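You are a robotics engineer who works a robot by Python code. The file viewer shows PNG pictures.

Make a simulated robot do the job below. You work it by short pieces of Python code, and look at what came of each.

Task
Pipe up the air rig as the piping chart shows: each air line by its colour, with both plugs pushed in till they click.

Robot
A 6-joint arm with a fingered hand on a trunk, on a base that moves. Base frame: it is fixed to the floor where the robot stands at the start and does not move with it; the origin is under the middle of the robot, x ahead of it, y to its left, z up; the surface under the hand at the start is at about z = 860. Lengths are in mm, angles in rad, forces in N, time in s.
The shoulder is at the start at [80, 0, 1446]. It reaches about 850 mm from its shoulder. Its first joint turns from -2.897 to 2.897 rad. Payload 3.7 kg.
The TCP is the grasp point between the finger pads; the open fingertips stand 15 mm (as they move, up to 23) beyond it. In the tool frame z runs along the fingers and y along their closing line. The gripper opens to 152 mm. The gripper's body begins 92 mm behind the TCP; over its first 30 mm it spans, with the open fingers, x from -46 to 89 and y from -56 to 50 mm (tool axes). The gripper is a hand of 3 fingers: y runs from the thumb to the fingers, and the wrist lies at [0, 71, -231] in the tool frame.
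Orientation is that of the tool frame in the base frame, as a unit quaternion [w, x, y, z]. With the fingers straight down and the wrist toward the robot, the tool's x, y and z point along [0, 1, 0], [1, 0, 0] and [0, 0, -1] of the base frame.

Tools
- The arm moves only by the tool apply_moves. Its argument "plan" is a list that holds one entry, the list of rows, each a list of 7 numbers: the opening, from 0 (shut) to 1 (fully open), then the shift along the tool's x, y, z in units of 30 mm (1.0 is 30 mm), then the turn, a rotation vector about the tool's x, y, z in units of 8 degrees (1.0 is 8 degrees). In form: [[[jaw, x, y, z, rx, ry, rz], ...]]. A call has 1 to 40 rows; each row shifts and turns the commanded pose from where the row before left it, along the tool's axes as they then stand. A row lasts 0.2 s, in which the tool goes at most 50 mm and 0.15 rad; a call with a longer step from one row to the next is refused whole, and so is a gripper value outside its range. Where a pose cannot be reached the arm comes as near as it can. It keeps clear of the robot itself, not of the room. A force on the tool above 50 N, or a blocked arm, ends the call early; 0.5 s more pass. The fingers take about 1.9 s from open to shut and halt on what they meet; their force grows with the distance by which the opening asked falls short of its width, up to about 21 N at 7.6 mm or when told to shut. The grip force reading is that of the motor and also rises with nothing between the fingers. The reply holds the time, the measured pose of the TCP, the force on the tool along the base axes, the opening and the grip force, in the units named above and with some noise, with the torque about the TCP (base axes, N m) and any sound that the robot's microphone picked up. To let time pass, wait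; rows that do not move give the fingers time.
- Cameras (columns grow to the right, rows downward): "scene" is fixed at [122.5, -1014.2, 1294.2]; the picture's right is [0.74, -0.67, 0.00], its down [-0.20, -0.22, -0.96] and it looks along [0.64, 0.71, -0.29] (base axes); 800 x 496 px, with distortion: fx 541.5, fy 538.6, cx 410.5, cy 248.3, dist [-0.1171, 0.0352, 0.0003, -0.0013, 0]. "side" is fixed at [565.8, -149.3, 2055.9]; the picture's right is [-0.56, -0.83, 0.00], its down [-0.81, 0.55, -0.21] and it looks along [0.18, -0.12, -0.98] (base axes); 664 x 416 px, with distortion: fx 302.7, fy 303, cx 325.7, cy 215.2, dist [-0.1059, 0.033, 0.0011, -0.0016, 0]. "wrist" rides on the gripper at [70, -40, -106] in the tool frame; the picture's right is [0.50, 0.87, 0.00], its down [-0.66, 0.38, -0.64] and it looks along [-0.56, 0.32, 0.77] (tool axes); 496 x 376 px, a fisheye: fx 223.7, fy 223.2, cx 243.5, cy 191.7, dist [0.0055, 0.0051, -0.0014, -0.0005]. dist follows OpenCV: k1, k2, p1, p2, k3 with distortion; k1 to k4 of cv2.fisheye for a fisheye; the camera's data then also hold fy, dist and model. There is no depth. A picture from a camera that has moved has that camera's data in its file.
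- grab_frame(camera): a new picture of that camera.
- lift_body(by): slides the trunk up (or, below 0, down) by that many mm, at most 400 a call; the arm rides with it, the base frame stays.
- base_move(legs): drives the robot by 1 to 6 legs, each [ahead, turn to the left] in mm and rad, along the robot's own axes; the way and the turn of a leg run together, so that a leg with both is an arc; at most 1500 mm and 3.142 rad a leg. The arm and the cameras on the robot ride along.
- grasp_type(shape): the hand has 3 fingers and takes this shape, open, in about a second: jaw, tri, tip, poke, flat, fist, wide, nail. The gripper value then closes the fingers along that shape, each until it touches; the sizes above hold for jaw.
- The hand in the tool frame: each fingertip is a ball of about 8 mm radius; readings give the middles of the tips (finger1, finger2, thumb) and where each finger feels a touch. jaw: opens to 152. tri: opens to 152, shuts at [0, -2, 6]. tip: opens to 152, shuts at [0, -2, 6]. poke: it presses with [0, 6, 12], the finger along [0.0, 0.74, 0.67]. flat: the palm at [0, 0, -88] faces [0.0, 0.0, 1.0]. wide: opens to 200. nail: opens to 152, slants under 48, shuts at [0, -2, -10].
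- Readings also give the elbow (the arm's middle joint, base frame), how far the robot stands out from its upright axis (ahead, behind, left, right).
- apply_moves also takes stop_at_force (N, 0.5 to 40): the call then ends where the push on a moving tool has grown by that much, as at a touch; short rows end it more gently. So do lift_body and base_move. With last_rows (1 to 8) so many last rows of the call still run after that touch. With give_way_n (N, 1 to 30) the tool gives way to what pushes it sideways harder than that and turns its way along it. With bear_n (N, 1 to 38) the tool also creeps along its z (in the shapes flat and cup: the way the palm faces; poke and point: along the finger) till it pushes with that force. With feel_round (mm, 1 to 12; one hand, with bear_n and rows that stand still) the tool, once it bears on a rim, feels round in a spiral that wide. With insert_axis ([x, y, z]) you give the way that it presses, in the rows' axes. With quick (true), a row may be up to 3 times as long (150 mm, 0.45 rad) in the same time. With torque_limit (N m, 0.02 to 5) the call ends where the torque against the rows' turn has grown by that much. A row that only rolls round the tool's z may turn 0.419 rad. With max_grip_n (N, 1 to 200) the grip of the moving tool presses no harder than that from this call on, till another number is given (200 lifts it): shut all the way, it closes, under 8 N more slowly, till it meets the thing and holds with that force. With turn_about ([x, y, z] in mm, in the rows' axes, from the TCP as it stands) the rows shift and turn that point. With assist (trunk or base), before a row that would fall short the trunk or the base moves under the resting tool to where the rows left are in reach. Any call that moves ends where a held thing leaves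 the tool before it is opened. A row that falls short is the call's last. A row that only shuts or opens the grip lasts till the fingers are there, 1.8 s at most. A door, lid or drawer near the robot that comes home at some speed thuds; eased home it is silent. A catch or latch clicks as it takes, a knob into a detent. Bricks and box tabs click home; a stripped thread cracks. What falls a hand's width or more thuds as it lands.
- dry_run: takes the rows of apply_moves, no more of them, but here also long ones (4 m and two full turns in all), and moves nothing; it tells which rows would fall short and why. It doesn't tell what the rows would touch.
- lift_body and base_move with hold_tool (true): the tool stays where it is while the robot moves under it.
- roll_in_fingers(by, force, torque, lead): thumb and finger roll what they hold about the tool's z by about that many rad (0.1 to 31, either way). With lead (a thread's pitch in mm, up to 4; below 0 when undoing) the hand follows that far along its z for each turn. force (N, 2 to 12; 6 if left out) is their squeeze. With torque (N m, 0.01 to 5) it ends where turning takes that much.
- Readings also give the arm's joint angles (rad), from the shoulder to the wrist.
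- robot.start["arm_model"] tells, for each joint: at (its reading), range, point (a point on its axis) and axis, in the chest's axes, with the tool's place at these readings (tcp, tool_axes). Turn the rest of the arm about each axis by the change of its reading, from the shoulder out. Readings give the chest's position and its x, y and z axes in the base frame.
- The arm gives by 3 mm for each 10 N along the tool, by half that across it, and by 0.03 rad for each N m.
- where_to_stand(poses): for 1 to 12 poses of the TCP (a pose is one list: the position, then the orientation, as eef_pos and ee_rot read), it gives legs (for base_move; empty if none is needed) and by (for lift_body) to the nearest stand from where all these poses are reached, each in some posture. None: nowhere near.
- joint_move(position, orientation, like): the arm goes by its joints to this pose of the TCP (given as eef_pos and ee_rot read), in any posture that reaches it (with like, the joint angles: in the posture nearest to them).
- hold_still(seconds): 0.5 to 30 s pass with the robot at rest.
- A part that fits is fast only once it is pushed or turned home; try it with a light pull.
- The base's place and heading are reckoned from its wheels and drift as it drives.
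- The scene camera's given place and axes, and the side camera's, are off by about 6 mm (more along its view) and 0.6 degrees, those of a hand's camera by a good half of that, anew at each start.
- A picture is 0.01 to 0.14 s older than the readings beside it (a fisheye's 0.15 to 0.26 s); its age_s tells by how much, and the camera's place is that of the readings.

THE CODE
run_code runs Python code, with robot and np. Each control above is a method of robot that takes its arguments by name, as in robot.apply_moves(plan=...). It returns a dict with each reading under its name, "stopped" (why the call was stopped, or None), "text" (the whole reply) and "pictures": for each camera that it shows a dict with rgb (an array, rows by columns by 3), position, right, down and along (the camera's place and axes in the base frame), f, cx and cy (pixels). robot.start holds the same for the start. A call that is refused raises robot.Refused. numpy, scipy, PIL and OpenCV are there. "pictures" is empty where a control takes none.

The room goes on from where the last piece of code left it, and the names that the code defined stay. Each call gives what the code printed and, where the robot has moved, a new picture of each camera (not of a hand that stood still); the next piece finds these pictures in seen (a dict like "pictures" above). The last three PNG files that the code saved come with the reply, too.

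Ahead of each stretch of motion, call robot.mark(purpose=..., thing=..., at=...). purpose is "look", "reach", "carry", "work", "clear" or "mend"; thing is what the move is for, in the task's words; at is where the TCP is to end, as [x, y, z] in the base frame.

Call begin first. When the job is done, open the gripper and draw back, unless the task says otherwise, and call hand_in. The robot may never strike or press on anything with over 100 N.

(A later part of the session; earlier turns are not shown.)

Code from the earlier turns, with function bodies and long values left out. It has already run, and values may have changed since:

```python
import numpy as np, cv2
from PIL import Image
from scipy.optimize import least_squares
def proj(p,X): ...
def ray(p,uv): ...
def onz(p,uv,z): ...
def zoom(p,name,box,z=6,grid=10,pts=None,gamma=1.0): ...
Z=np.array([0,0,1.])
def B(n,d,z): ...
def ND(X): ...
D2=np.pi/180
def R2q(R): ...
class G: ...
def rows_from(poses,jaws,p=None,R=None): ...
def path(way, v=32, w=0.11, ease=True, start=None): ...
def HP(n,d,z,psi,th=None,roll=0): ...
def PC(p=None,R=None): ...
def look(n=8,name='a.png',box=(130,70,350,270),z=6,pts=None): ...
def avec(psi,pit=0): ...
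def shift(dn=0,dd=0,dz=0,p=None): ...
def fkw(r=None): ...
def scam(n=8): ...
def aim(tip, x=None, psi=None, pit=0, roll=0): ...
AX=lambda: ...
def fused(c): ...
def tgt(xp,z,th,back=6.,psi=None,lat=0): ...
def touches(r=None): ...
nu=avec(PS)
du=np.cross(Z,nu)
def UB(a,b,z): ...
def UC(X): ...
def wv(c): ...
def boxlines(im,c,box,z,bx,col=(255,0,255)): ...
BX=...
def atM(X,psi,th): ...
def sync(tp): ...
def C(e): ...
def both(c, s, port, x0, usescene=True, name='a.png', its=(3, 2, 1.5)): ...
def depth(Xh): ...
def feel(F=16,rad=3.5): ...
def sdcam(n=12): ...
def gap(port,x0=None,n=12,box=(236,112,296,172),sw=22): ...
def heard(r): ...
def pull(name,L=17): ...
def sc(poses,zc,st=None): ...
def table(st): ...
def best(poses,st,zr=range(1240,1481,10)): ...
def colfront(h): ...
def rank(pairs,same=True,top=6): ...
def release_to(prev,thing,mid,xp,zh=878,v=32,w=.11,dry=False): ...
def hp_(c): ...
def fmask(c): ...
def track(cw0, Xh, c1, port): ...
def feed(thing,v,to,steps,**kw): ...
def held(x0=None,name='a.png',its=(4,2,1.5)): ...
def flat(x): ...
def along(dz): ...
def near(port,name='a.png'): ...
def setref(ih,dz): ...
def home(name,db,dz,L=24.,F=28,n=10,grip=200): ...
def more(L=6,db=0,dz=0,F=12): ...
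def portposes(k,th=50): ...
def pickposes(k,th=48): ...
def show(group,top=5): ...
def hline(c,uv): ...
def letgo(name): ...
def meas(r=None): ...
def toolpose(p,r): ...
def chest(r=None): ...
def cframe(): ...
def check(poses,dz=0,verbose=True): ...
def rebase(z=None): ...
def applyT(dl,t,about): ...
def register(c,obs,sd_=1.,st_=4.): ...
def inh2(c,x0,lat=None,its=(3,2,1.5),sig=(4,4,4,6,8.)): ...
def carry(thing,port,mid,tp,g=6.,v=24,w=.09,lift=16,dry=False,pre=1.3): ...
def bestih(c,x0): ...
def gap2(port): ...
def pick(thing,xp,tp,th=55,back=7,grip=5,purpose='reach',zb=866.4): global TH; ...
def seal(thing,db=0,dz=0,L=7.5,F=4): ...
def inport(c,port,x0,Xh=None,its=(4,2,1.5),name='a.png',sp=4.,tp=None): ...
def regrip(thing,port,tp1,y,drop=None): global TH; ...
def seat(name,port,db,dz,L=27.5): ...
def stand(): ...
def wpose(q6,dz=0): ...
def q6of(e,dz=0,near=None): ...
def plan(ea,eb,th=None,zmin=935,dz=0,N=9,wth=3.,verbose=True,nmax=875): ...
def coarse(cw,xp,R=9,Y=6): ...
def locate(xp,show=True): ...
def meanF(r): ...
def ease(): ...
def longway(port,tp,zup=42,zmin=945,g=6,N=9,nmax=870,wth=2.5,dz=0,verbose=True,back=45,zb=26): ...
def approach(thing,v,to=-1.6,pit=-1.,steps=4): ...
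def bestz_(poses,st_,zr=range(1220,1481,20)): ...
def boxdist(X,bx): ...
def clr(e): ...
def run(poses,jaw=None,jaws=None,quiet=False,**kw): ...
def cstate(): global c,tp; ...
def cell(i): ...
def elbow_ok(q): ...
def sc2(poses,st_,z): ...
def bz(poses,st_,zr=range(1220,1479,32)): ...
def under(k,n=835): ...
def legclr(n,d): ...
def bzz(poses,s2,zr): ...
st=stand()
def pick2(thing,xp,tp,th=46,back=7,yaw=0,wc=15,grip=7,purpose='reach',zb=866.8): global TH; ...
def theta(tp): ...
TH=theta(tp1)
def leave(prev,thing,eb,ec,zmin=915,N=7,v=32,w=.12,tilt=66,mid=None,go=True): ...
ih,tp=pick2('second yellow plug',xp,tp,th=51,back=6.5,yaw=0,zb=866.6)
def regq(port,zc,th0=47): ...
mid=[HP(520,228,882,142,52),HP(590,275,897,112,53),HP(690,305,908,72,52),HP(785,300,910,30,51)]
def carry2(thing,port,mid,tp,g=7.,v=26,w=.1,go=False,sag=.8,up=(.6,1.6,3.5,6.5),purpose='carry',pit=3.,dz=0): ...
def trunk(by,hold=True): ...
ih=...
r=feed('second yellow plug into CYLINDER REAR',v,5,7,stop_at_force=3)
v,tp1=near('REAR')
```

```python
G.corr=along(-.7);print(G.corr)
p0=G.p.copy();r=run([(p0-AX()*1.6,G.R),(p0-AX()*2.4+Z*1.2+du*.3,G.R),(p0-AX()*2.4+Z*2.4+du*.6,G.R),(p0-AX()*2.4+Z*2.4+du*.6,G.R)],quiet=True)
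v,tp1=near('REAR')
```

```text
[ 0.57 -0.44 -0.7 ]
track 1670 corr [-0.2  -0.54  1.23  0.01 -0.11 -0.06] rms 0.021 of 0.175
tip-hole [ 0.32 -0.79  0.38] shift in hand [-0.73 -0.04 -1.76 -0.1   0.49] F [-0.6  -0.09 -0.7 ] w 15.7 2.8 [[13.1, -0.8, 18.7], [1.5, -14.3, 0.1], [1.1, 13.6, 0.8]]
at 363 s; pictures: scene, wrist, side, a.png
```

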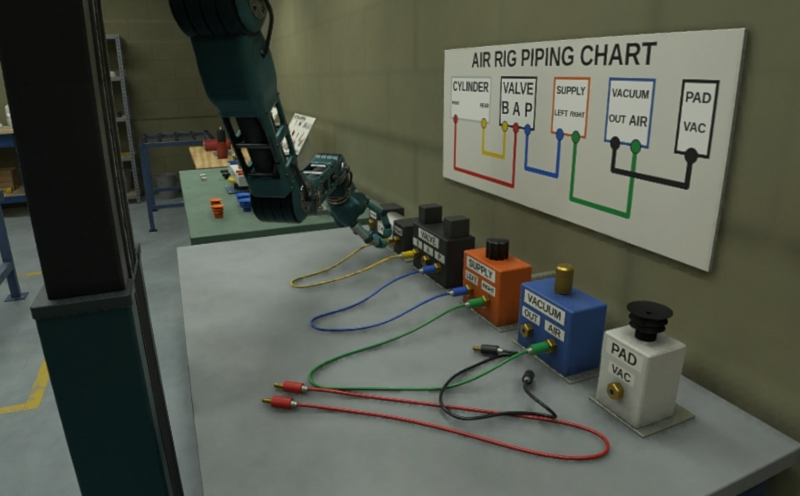

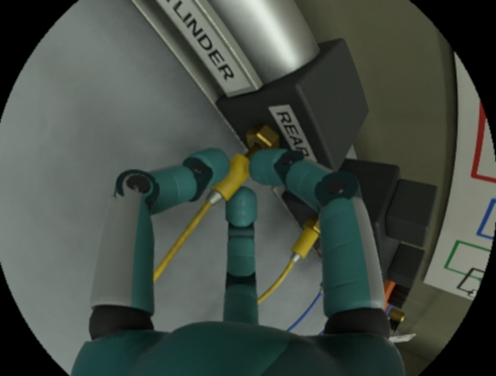

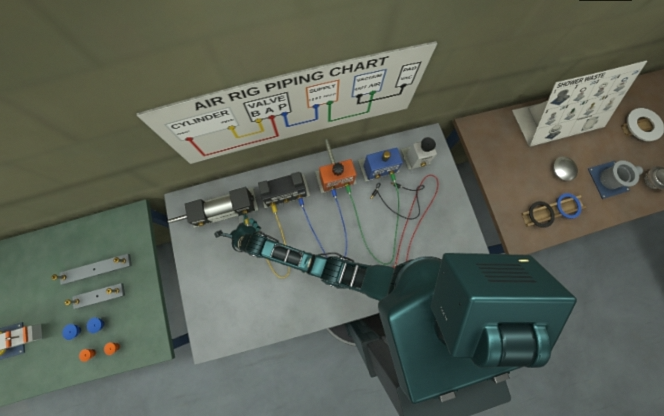

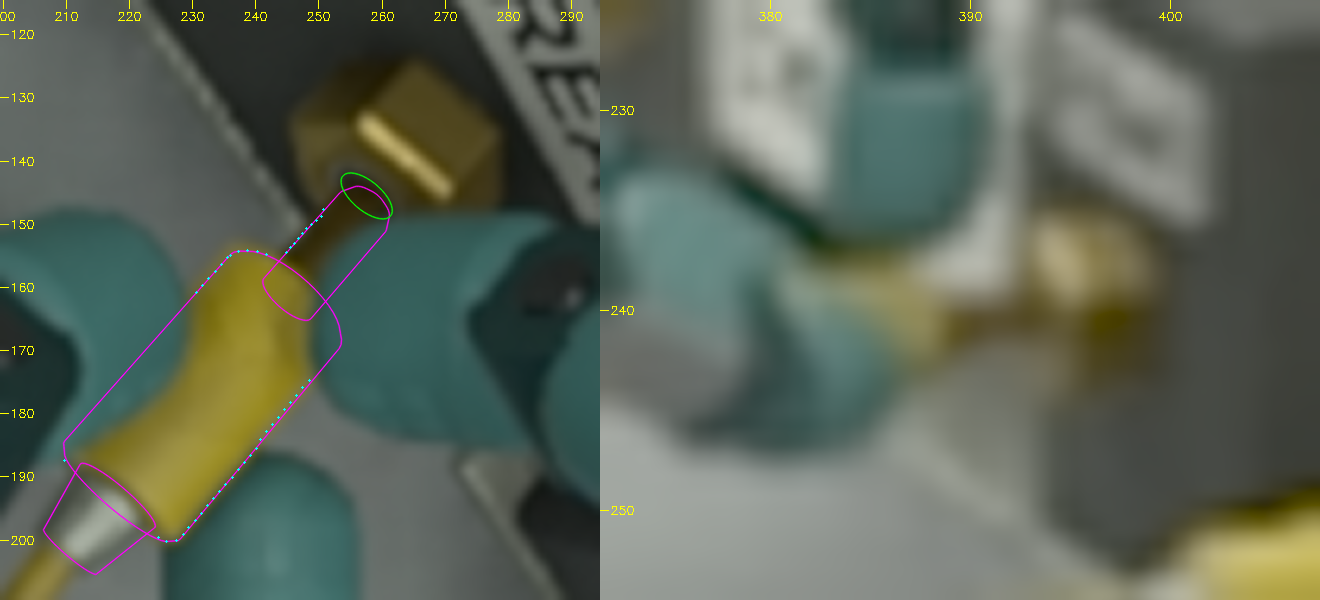

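```python
r=feed('second yellow plug into CYLINDER REAR',np.array([.3,-.7,.2]),6.5,7,stop_at_force=3);print(r['stopped'],heard(r))
v,tp1=near('REAR')
```

```text
stopped in row 8: the held thing left the tool; the commanded pose is now the measured one []
track 1279 corr [ 0.16 -1.34  1.07  0.02  0.04  0.  ] rms 0.023 of 0.175
tip-hole [ 7.93 -0.11  0.49] shift in hand [ 0.45  0.03  0.08  0.04 -0.19] F [ 0.32 -0.   -0.2 ] w 15.4 0.0 [[14.9, -0.3, 18.7], [0.8, -13.5, 1.3], [1.1, 13.6, 0.8]]
at 365 s; pictures: scene, wrist, side, a.png
```

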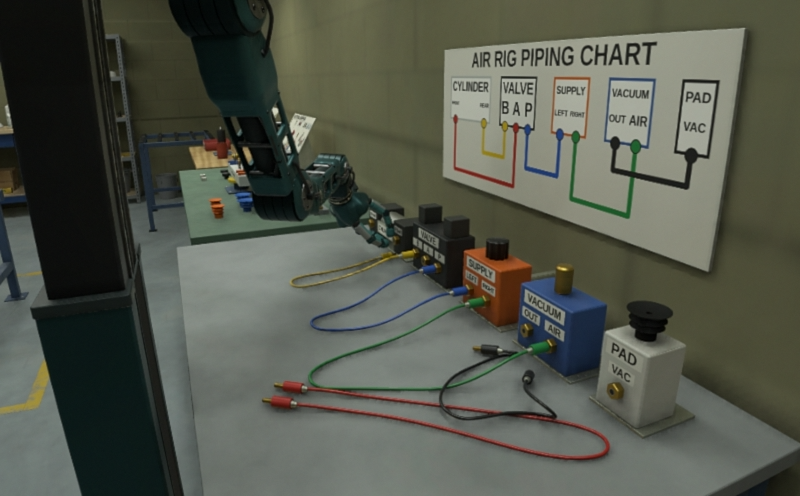

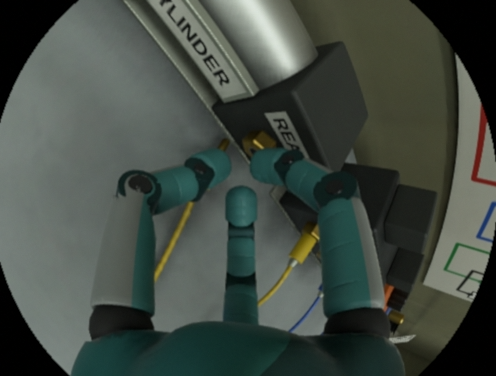

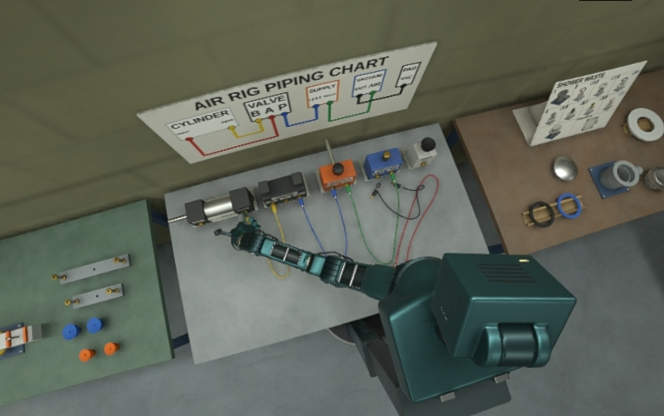

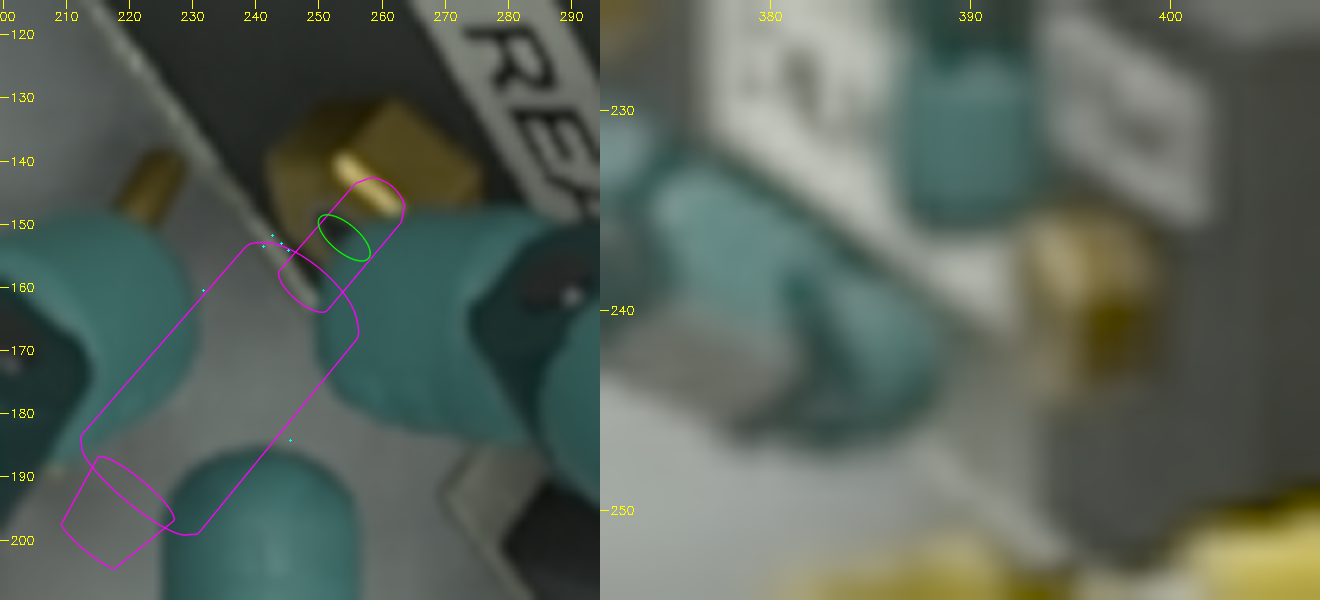

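```python
c=look(12,name=None);tp=fused(c);w=wv(c);s=scam(10)
for uv in((227,139.5),(190,207),(160,275)):print(uv,ND(onz(w,uv,G.zp)).round(1))
print('ref',ND(PC(*tp)),theta(tp)/D2)
a=zoom(w,None,(150,110,290,230),5,gamma=.7);u=proj(s,B(885,272,867))[0].astype(int);b=zoom(s,None,(u[0]-30,u[1]-22,u[0]+30,u[1]+18),15,gamma=.7)
Image.fromarray(np.hstack([a,b])).save('a.png')
def seatposes(apx,h,b=0):
    hp=G.psi/D2+h;ac=avec(hp*D2);M=apx-ac*b;M[2]=0;z=apx[2]
    return [atM(M+Z*(z+dz)-ac*bk,hp,t) for dz,t,bk in((22,55,20),(13,55,0),(6,63,0),(1,74,0))]
ap2=UB(12,395,947.);print(ND(ap2))
for h in(-30,-38,-45):
    for zc in(1340,1370,1405,1440,1475):print(h,zc,[round(float(sc2([e],st,zc)),2) for e in seatposes(ap2,h)])
ap1=UB(12,505,947.)
for h in(30,45):
    for zc in(1340,1405,1475):print('c1R',h,zc,[round(float(sc2([e],st,zc)),2) for e in seatposes(ap1,h)])
```

```text
(227, 139.5) [922.3 278.9 866.9]
(190, 207) [861.8 263.4 866.9]
(160, 275) [802.8 245.  866.9]
ref [884.42 274.81 905.94] 44.79826958710742
[926.98 309.07 947.  ]
-30 1340 [0.33, 0.31, 0.2, -9.0]
-30 1370 [0.24, 0.22, 0.04, -9.0]
-30 1405 [0.09, 0.05, -9.0, -9.0]
-30 1440 [-9.0, -9.0, -9.0, -9.0]
-30 1475 [-9.0, -9.0, -9.0, -9.0]
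-38 1340 [0.09, 0.1, -9.0, -9.0]
-38 1370 [-9.0, -9.0, -9.0, -9.0]
-38 1405 [-9.0, -9.0, -9.0, -9.0]
-38 1440 [-9.0, -9.0, -9.0, -9.0]
-38 1475 [-9.0, -9.0, -9.0, -9.0]
-45 1340 [-9.0, -9.0, -9.0, -9.0]
-45 1370 [-9.0, -9.0, -9.0, -9.0]
-45 1405 [-9.0, -9.0, -9.0, -9.0]
-45 1440 [-9.0, -9.0, -9.0, -9.0]
-45 1475 [-9.0, -9.0, -9.0, -9.0]
c1R 30 1340 [0.53, 0.42, 0.45, 0.44]
c1R 30 1405 [0.37, 0.22, 0.24, 0.18]
c1R 30 1475 [0.04, -9.0, -9.0, -9.0]
c1R 45 1340 [0.51, 0.39, 0.43, 0.44]
c1R 45 1405 [0.35, 0.18, 0.21, 0.17]
c1R 45 1475 [-0.02, -9.0, -9.0, -9.0]
at 365 s; pictures: a.png
```

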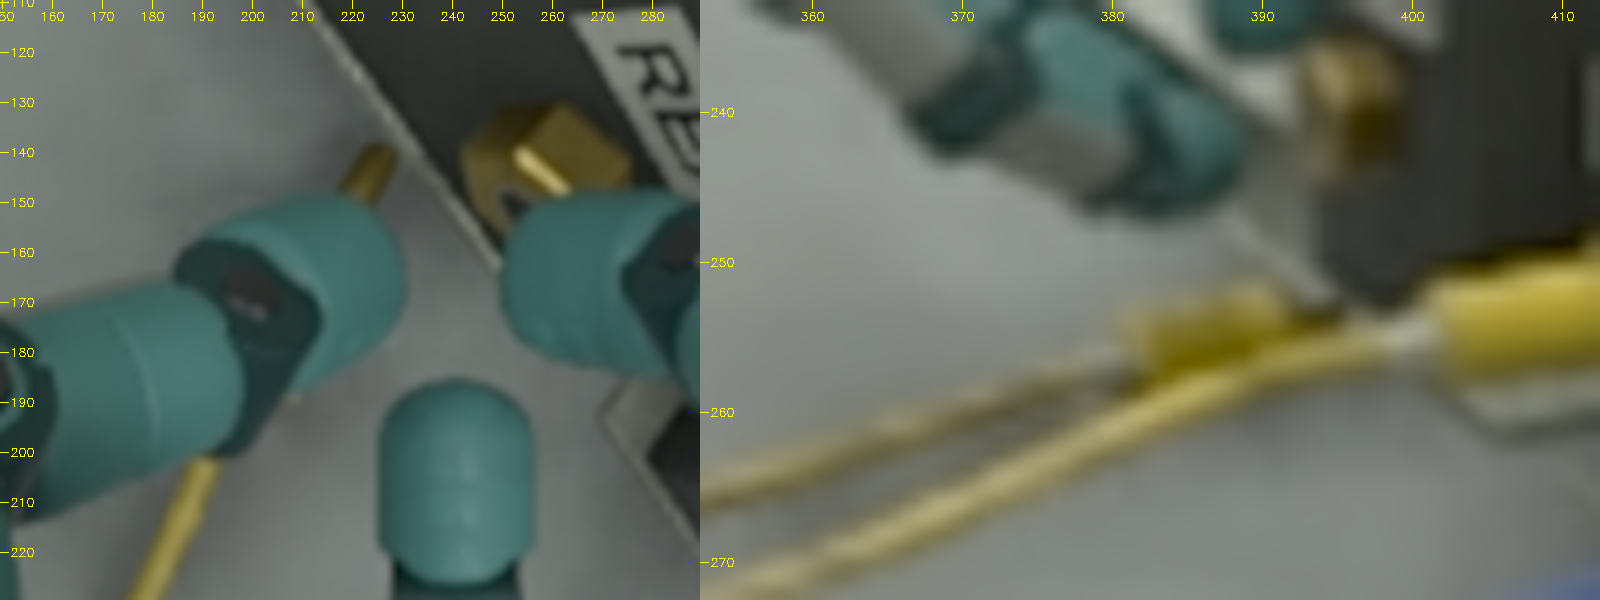

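```python
xp=np.array([894,272,G.zp,14,0.]);sync(tp)
P=path([C(HP(874,272,897,5,49)),C(tgt(xp,878.5,54,14))],v=10,w=.07);P+=[P[-1]];o=check(P+[C(tgt(xp,866.5,54,6.5))])
robot.mark(purpose='mend',thing='second yellow plug',at=list(map(float,P[-1][0])))
r=run(P,jaws=[15/152]*2+[25/152]*(len(P)-2))
xp,tp,cw=locate(xp)
```

```text
rows 10 min margin 1.0 min elbow z 1085.0 min q4 1.25 max dq 0.1 end [-0.93  0.28  1.25  0.24 -0.78  1.33]
t 366.8 stop None ND [881.07 267.35 892.3 ] err [ 0.16 -1.76  2.45] 0.005 F [0.54 0.28 0.7 ] w 25.4 0.1 tips [[18.3, 11.1, 4.7], [-17.8, 10.6, 6.2], [-0.2, -21.1, 5.9]] q [-0.939, 0.253, 0.0, 1.346, 0.209, -0.836, 1.368] chest z 1404.6
   > joints allow a turn about the tool's z of: [0.698, -5.061]
plug [894.29 271.17 866.93  13.77  -0.  ] from pinch: ahead 14.1 left -0.0 up -14.1
at 367 s; pictures: scene, wrist, side, a.png
```

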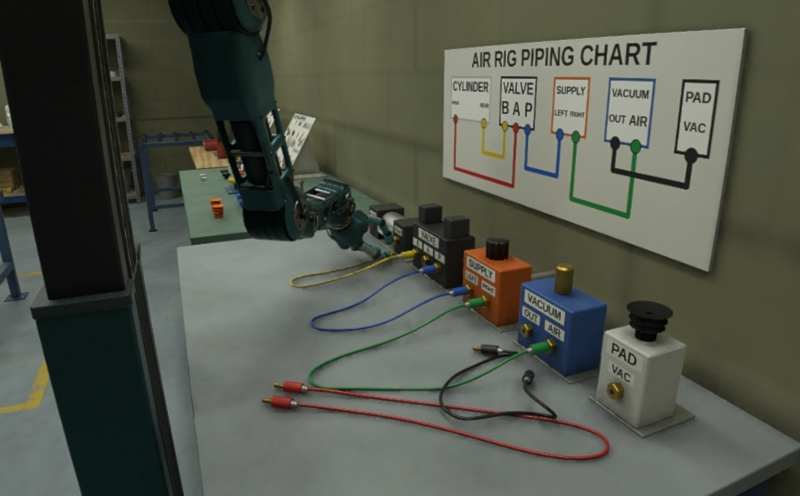

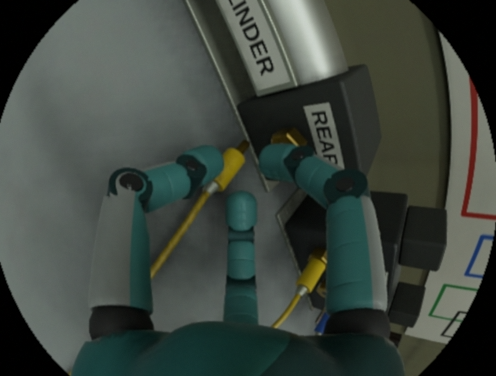

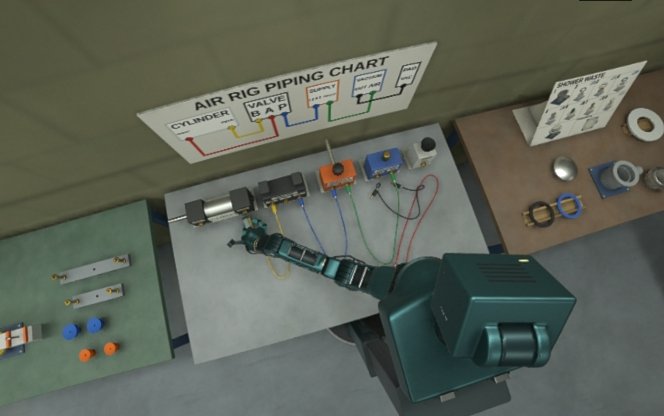

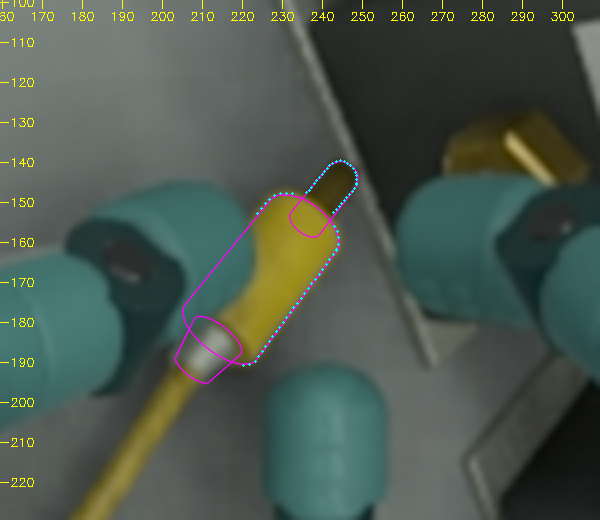

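```python
def pick3(thing,xp,tp,th=54,backs=(12,10.5,9,7.5,6.8,6.5,6.5),wc=14,grip=6,zb=866.8,purpose='mend',yaw=0):
    global TH
    TH=th*D2;sync(tp);back=backs[-1]
    robot.mark(purpose=purpose,thing=thing,at=list(map(float,tgt(xp,868,th,back)[0])))
    z0=PC(*tp)[2];zz=[(z0+872.3)/2,872.3,870,868.4,zb+.5,zb+.1,zb];E=[C(tgt(xp,z,th,b,psi=xp[3]+yaw,lat=1.07)) for z,b in zip(zz,backs)];E+=[E[-1]]*4
    r=run(E,jaws=[25/152]*2+[21.7/152]*3+[wc/152]*6,max_grip_n=grip,quiet=True);t=np.array(r['fingertips'])
    print('stop',r['stopped'],[l for l in r['text'].split('\n') if l.startswith('mean')],'w',r['grip_width'],r['grip_force'],'r',np.hypot(t[:,0],t[:,1]).round(1),t[:,2],'q',r['joint angles'])
    ih,tp=held([back,-1,-1.2,0,0]);G.ih=ih;return ih,tp
ih,tp=pick3('second yellow plug',xp,tp,th=53,zb=866.6)
```

```text
stop None ['mean force: [-0.69, 0.61, 3.05]'] w 18.9 5.5 r [ 7.5 16.5 16.5] [2.3 4.7 4.5] q [-0.925, 0.293, 0.0, 1.248, 0.243, -0.801, 1.337]
ref [887.23 272.34 867.3 ] in hand [ 7.27 -1.05  0.26 -0.26  0.8 ] +- [0.4  0.27 0.42 0.71 1.09] -> axis z 867.55 pitch 0.8 tips [[7.4, -0.2, 16.0], [-0.2, -14.3, 2.0], [-0.5, 14.1, 1.9]] touch [None, [0.2, -9.7, 0.0], [1.7, 8.7, -0.1]]
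at 370 s; pictures: scene, wrist, side, a.png
```

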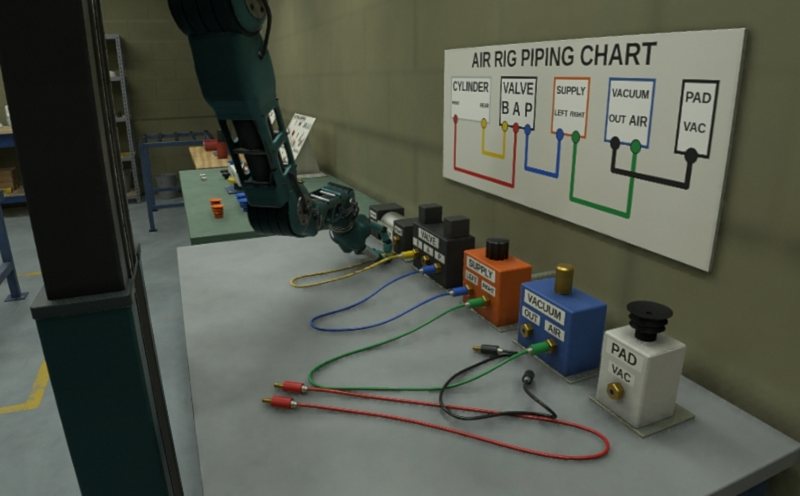

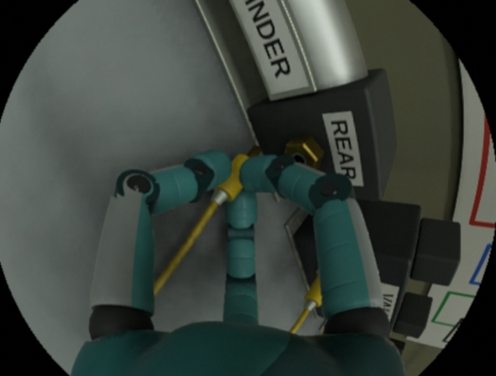

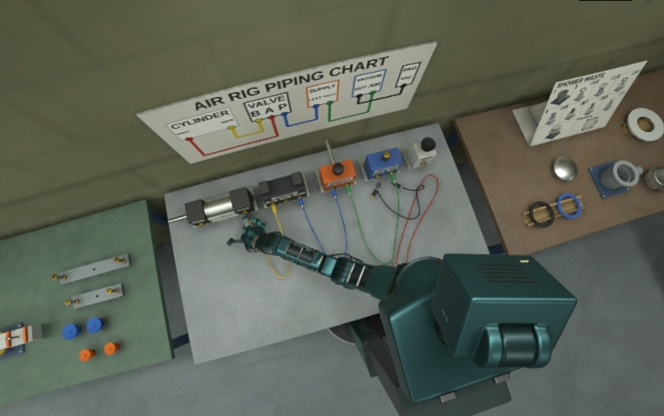

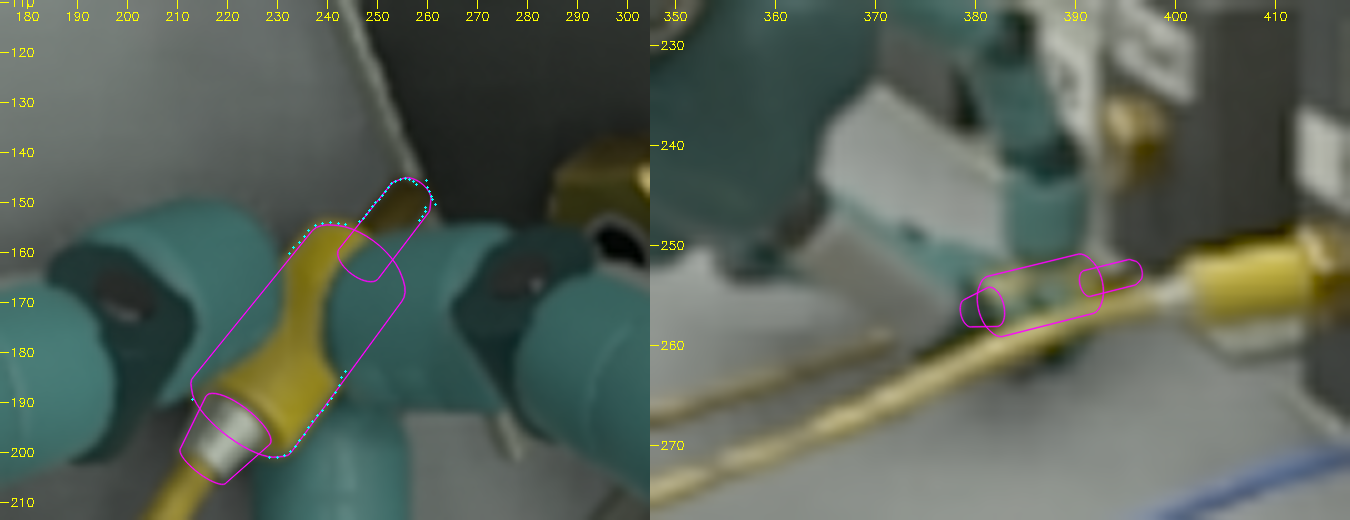

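```python
apex=UB(12,505,947.);hp=G.psi/D2+45;ac=avec(hp*D2);lc=np.cross(Z,ac);Mx=apex.copy();Mx[2]=0
sync(tp);G.off=G.off+Z*.7
P0=[shift(0,0,.6),shift(0,0,1.6),shift(-.6,0,3.5),shift(-3,0,6.5)]
eh=atM(Mx-ac*8+Z*966,hp,53)
way=[HP(871,275,882,15,53),HP(862,305,922,23,53),HP(884,372,962,39,53),eh]
P=P0+path([C(e) for e in way],v=24,w=.09,start=P0[-1]);P+=[P[-1]];o=check(P);print([clr(e) for e in P[4::2]])
d_=robot.dry_run(plan=[rows_from(P,[G.jaw]*len(P))])['text'];print(d_.split('\n')[0])
if 'every row is in reach' in d_:
    robot.mark(purpose='carry',thing='second yellow plug, to seat it in the fingers',at=list(map(float,eh[0])))
    r=run(P);apt=apex.copy();G.ih=cstate();w=wv(c)
    box=np.array((150,70,330,230));im=zoom(w,None,box,6,gamma=.6);boxlines(im,w,box,6,BX['c1'],(255,255,0));Image.fromarray(im).save('a.png')
```

```text
rows 16 min margin 0.74 min elbow z 1085.0 min q4 0.78 max dq 0.18 end [-0.86  0.77  0.78  0.64 -1.09  0.65]
[{'c2': (16.0, 0)}, {}, {}, {}, {'c1': (6.6, 0)}, {'c1': (-2.4, 0)}]
every row is in reach
t 372.8 stop None ND [922.43 410.5  976.2 ] err [ 0.99 -2.59  2.19] 0.003 F [-0.06  0.51 -0.7 ] w 18.8 3.3 tips [[9.5, 5.9, 3.5], [-14.7, 8.3, 6.0], [-0.4, -16.9, 6.6]] q [-0.855, 0.756, 0.0, 0.806, 0.637, -1.098, 0.656] chest z 1405.3
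   > touch: [-, [-12.2, 2.5, 7.1], [-4.4, -10.8, 5.1]]
   > joints allow a turn about the tool's z of: [1.571, -4.189]
[ 8.71 -0.94 -1.08  0.08  3.06] tips mid-apex: along -9.3 left -2.7 up 18.3 plug z 963.5 pitch 3.0 [[10.6, -0.4, 18.2], [0.7, -14.5, 0.9], [1.1, 14.4, 0.4]]
at 373 s; pictures: scene, wrist, side, b.png, a.png
```

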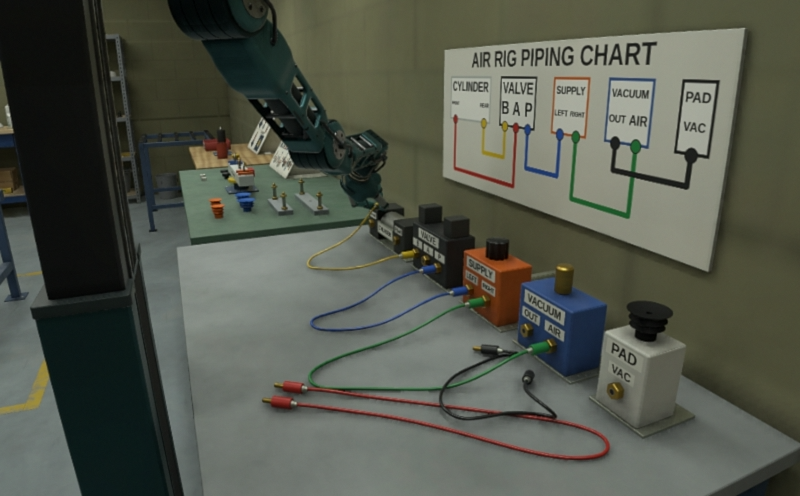

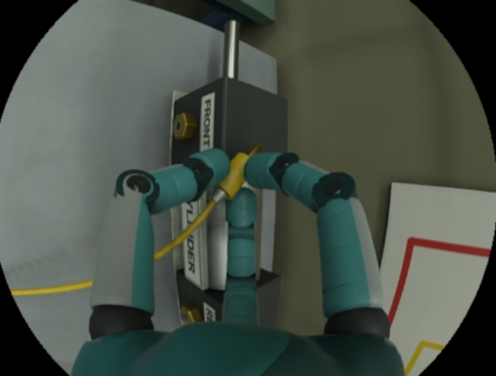

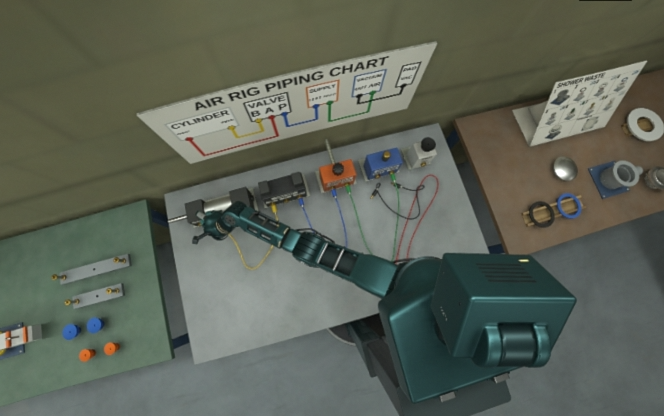

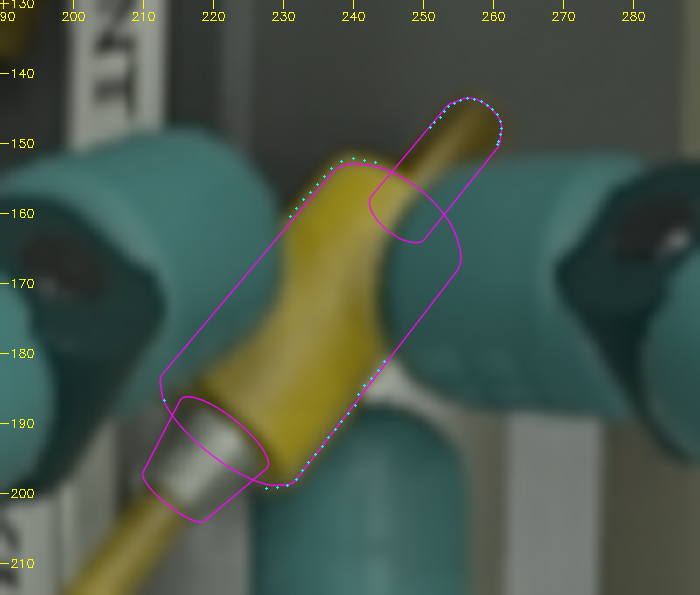

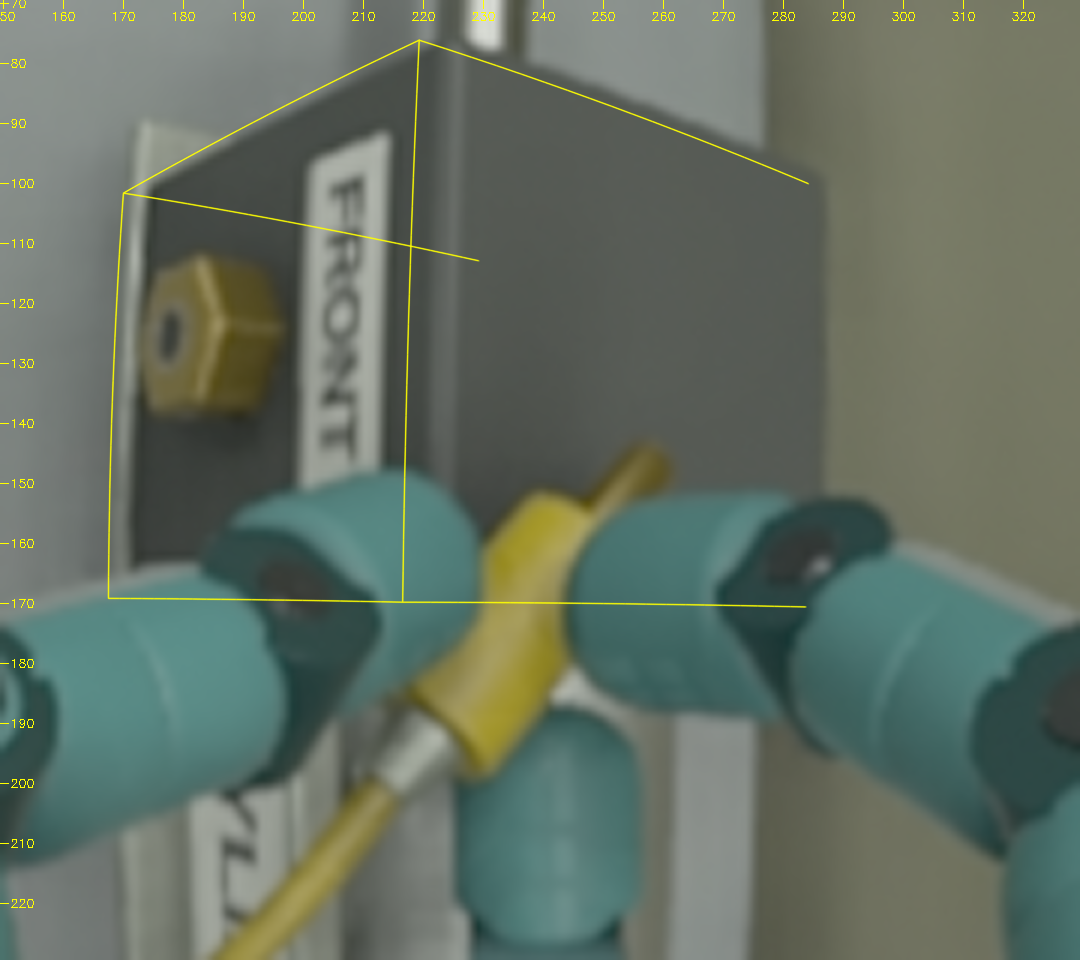

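```python
def linedist(w,uv,A,dirv):
    o=w['position'];d=ray(w,uv);d=np.ravel(d);nrm=np.cross(d,dirv);nrm/=np.linalg.norm(nrm);return (A-o)@nrm
def fitbox(w,bx,obs,holes,rr=3.,sig=(6,6,1.5,1.5,2)):
    a0,a1,b0,b1,z0,z1=bx
    def res(x):
        t=B(*x[:3]);zt=z1+x[3];ab=a1+x[4];out=[]
        for kind,uv in obs:
            if kind=='ft':out.append(linedist(w,uv,UB(a0+rr*.293,b0,zt-rr*.293)+t,du))
            if kind=='fb':out.append(linedist(w,uv,UB(a0,b0,z0)+t,du))
            if kind=='bt':out.append(abs(linedist(w,uv,UB(ab-rr,b0,zt-rr)+t,du))-rr)
            if kind=='lt':out.append(abs(linedist(w,uv,UB(a0,b1-rr,zt-rr)+t,nu))-rr)
            if kind=='rt':out.append(abs(linedist(w,uv,UB(a0,b0+rr,zt-rr)+t,nu))-rr)
            if kind=='lf':out.append(abs(linedist(w,uv,UB(a0+rr,b1-rr,zt)+t,Z))-rr)
        for k,uv in holes:out+=list((proj(w,G.X[k]+t)[0]-uv)*.8)
        return np.r_[np.array(out)/.5,x/np.array(sig)]
    so=least_squares(res,np.zeros(5));print('shift',so.x.round(2),'res',(so.fun[:-5]*.5).round(1));return so.x
xb=fitbox(w,BX['c1'],[('ft',(224.6,100)),('ft',(223.2,145)),('fb',(173.3,105)),('fb',(171.2,155)),('bt',(287,110)),('bt',(287,145)),('lt',(240,80.8)),('lt',(270,92.3)),('lf',(190,92.3)),('lf',(208,83))],[('FRONT',np.array((178,125.5)))])
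```

```text
shift [3.55 2.38 0.32 1.67 0.27] res [-0.4 -0.2 -0.3 -0.3 -0.   0.  -0.2 -0.2 -0.   0.2  1.   0.3]
at 373 s; pictures: none, as the robot has not moved
```

```python
apt=UB(12,505,949.)+B(xb[0],xb[1],0);Mx=apt.copy();Mx[2]=0;sync(tp)
E=[C(atM(Mx+ac*b+Z*z,hp,t)) for b,z,t in((-11,965,52.5),(-7,964,51.5),(-3,962.5,50.7),(-.5,960.5,50.3),(0,958.6,50.3),(0,957.6,50.3),(0,957.6,50.3),(0,957.6,50.3))]
check(E+[C(atM(Mx+ac*2+Z*950.5,hp,74))])
robot.mark(purpose='work',thing='seat the yellow plug deeper in the fingers',at=list(map(float,atM(Mx+Z*951,hp,74)[0])))
r=run(E);G.ih=cstate()
```

```text
rows 9 min margin 0.36 min elbow z 1164.0 min q4 0.39 max dq 0.48 end [-0.87  0.69  0.6   1.03 -0.64  0.05]
t 374.9 stop None ND [929.27 424.23 968.8 ] err [-0.68 -0.07  2.59] 0.005 F [ 0.44 -0.38  2.5 ] w 18.7 6.4 tips [[7.5, 5.4, 2.2], [-13.9, 7.7, 5.5], [-0.4, -15.5, 4.6]] q [-0.857, 0.932, 0.0, 0.438, 0.698, -0.984, 0.555] chest z 1405.7
   > mean force: [-0.29, 0.1, 3.53]
   > touch: [[5.0, 3.4, 11.4], [-11.0, 2.3, 5.9], [-3.4, -10.9, 5.8]]
   > joints allow a turn about the tool's z of: [1.571, -0.175]
[ 8.25 -1.09 -0.11 -0.19  2.67] tips mid-apex: along 0.6 left 1.8 up 9.1 plug z 956.8 pitch -0.2 [[8.4, -0.9, 17.4], [0.5, -13.6, 1.5], [-0.1, 13.2, 2.2]]
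at 375 s; pictures: scene, wrist, side, b.png
```

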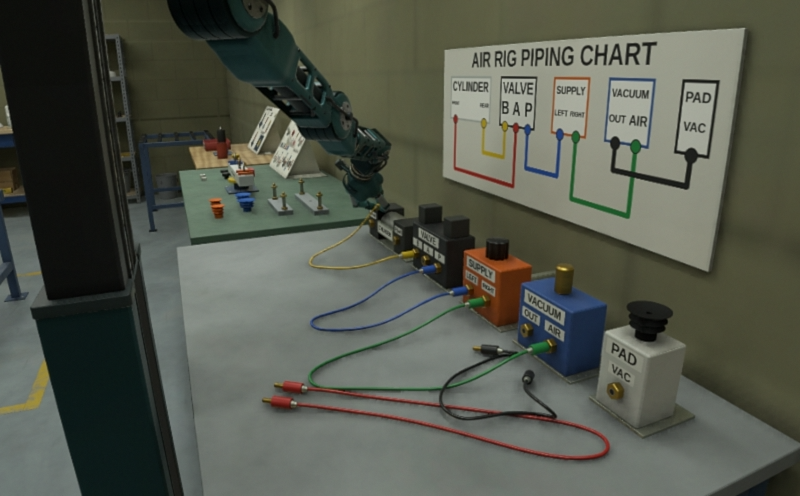

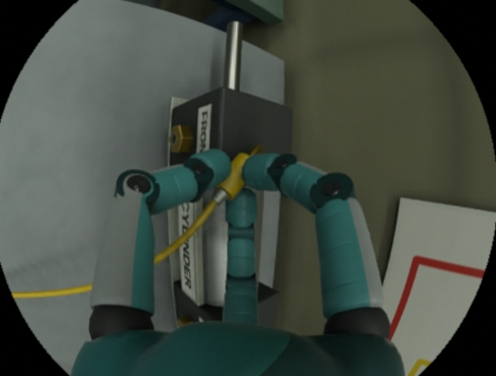

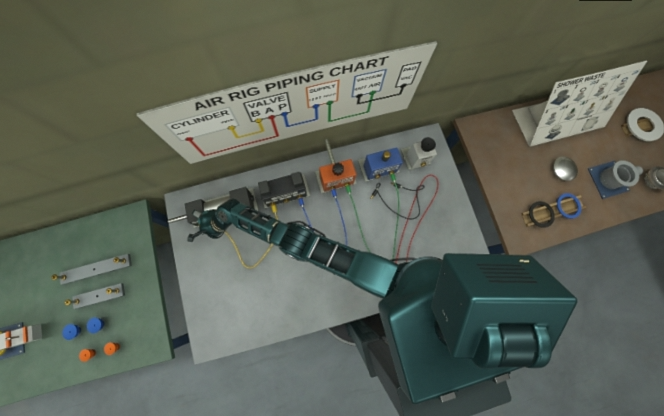

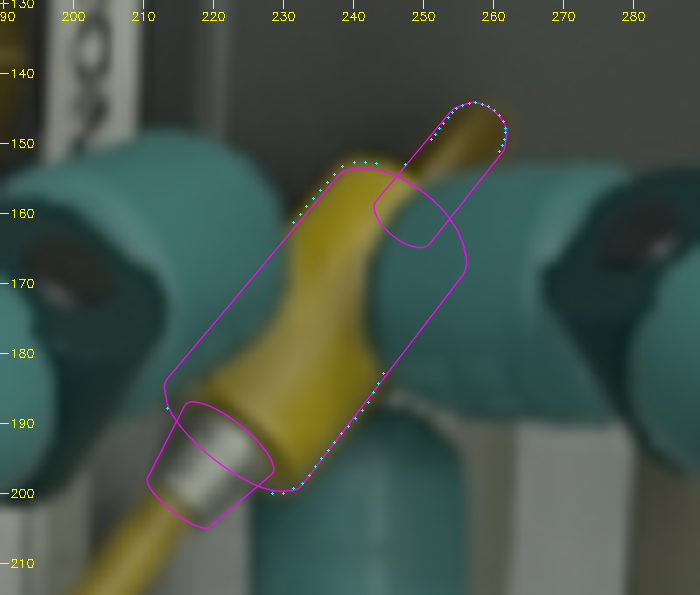

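```python
sync(tp)
T_=np.linspace(0,1,8)[1:]
E=[C(atM(Mx+ac*(.6+1.6*t)+lc*(1.8-1.3*min(1,2*t))+Z*(958.1-7.9*t),hp,50.3+23.7*t)) for t in T_];E=[(G.p,G.R)]+E+[E[-1]]*3
o=check(E);print(o[:,2].round(2))
r=run(E,max_grip_n=2.5)
TH=74*D2;G.ih=np.array([7,-1,7,0,0.]);G.ih=cstate();print(touches())
```

```text
rows 11 min margin 0.36 min elbow z 1164.0 min q4 0.39 max dq 0.14 end [-0.86  0.69  0.6   1.03 -0.64  0.04]
[0.39 0.54 0.61 0.65 0.66 0.66 0.64 0.6  0.6  0.6  0.6 ]
t 377.3 stop None ND [929.1  419.02 964.3 ] err [ 0.16 -2.45  6.36] 0.004 F [-2.26 -4.33  8.5 ] w 20.2 2.6 tips [[12.2, 6.9, 3.8], [-13.0, 6.3, 4.0], [0.3, -17.9, 6.3]] q [-0.862, 0.672, 0.0, 0.644, 0.993, -0.656, 0.084] chest z 1404.9
   > mean force: [-3.75, -3.28, 8.84]
   > touch: [-, [-12.4, 2.3, 11.1], [-3.2, -14.8, 10.1]]
   > joints allow a turn about the tool's z of: [0.524, -1.745]
[ 9.91 -0.62  4.64 -1.94 -0.52] tips mid-apex: along 2.1 left -0.4 up 4.4 plug z 957.2 pitch -0.4 [[4.4, 0.1, 23.5], [-1.5, -12.0, 2.1], [0.6, 15.7, 0.9]]
[None, array([ 4.95, -8.19, -1.25]), array([ 3.82, 11.22, -1.54])]
at 377 s; pictures: scene, wrist, side, b.png
```

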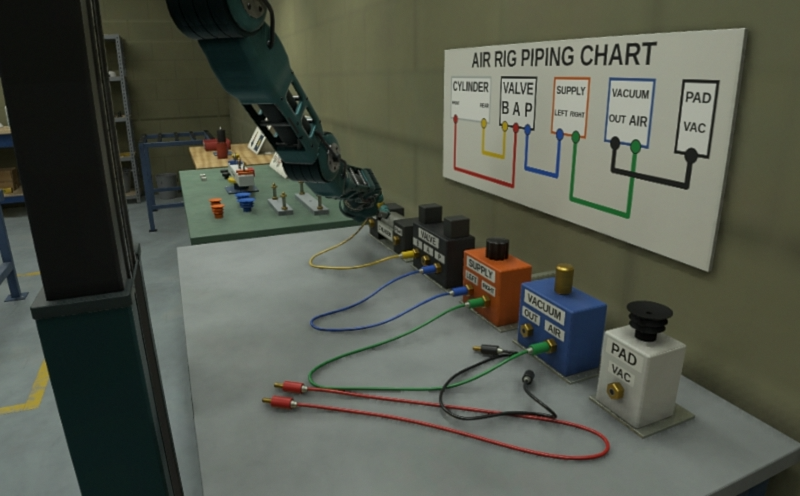

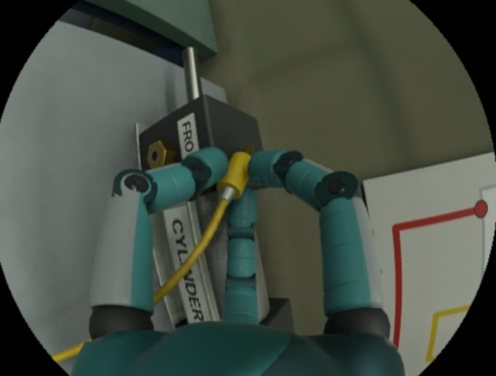

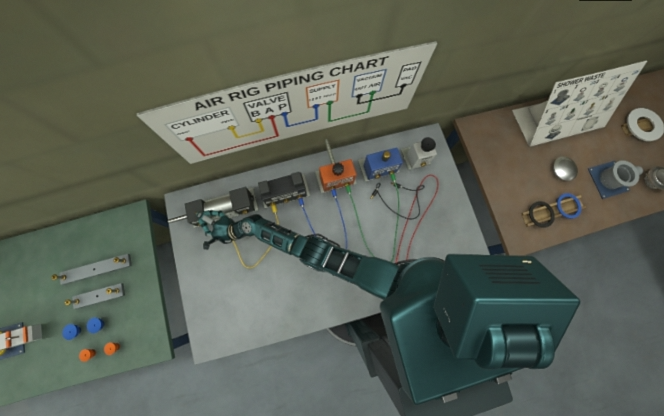

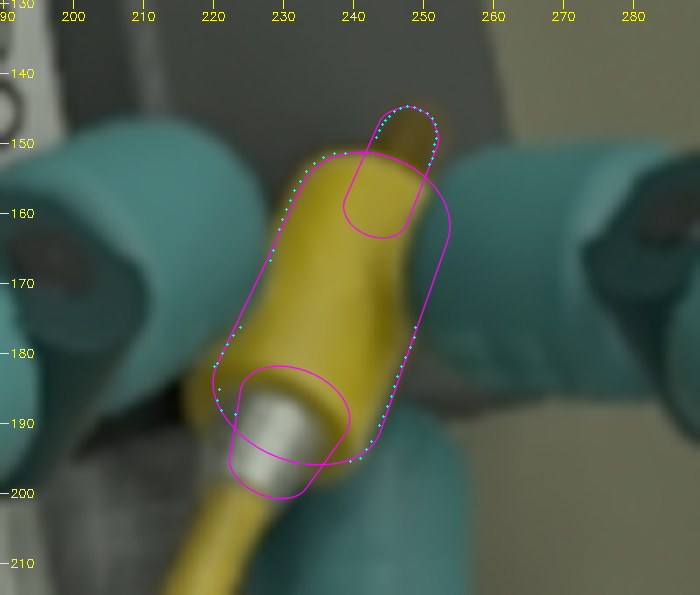

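```python
p0=G.p.copy();E=[(p0+ac*a+Z*z+lc*l,G.R) for a,z,l in((-1.5,2.5,0),(-4.5,3,-.2),(-7,2,-.4),(-7.5,.2,-.4),(-7.5,-1.2,-.4),(-7.5,-1.2,-.4),(-7.5,-1.2,-.4))]
r=run(E,max_grip_n=2.5);G.ih=np.array([9.5,-1,6.5,-1,0.]);G.ih=cstate();print(touches())
```

```text
t 378.7 stop None ND [922.53 413.38 958.  ] err [-1.42 -2.47  1.26] 0.004 F [0.7  0.44 1.7 ] w 19.4 2.5 tips [[14.8, 8.1, 5.7], [-13.0, 8.1, 4.8], [-0.1, -15.2, 4.8]] q [-0.862, 0.627, 0.0, 0.719, 0.96, -0.677, 0.129] chest z 1404.0
   > mean force: [0.41, 0.32, 2.0]
   > touch: [[9.4, 4.9, 7.9], [-7.3, 4.0, 4.5], -]
   > joints allow a turn about the tool's z of: [0.698, -1.92]
[11.07 -2.34  4.56 -6.09  1.39] tips mid-apex: along -6.7 left -0.5 up -1.0 plug z 951.7 pitch 1.2 [[7.0, 0.4, 25.7], [-0.5, -13.5, 2.8], [-0.6, 13.1, 2.3]]
[array([ 7.43,  0.46, 19.03]), array([ 0.05, -7.11,  5.63]), None]
at 379 s; pictures: scene, wrist, side, b.png
```

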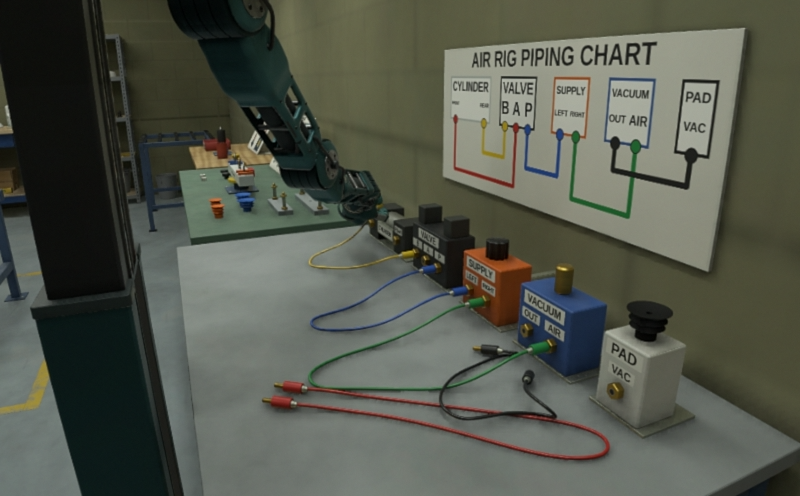

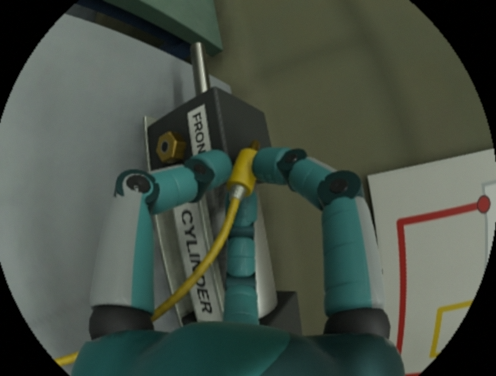

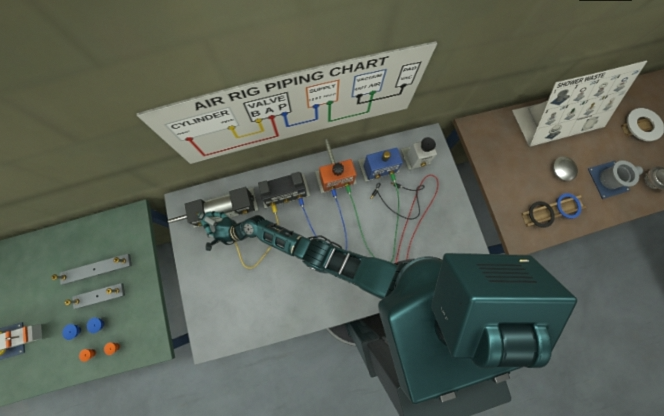

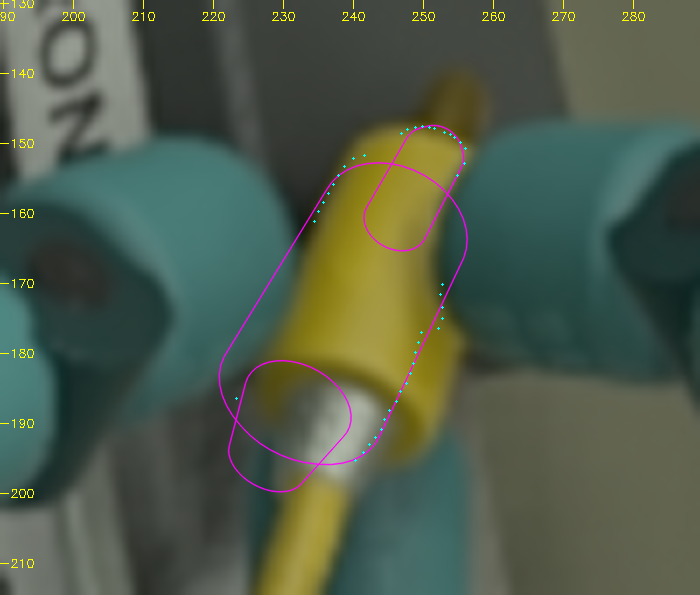

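```python
G.ih=np.array([10.5,-1,10.3,0,0.]);G.ih=cstate()
```

```text
[ 9.2  -0.54 10.23  2.91  2.29] tips mid-apex: along -6.7 left -0.5 up -1.0 plug z 957.3 pitch 2.1 [[7.0, 0.4, 25.7], [-0.5, -13.5, 2.8], [-0.6, 13.1, 2.3]]
at 379 s; pictures: b.png
```

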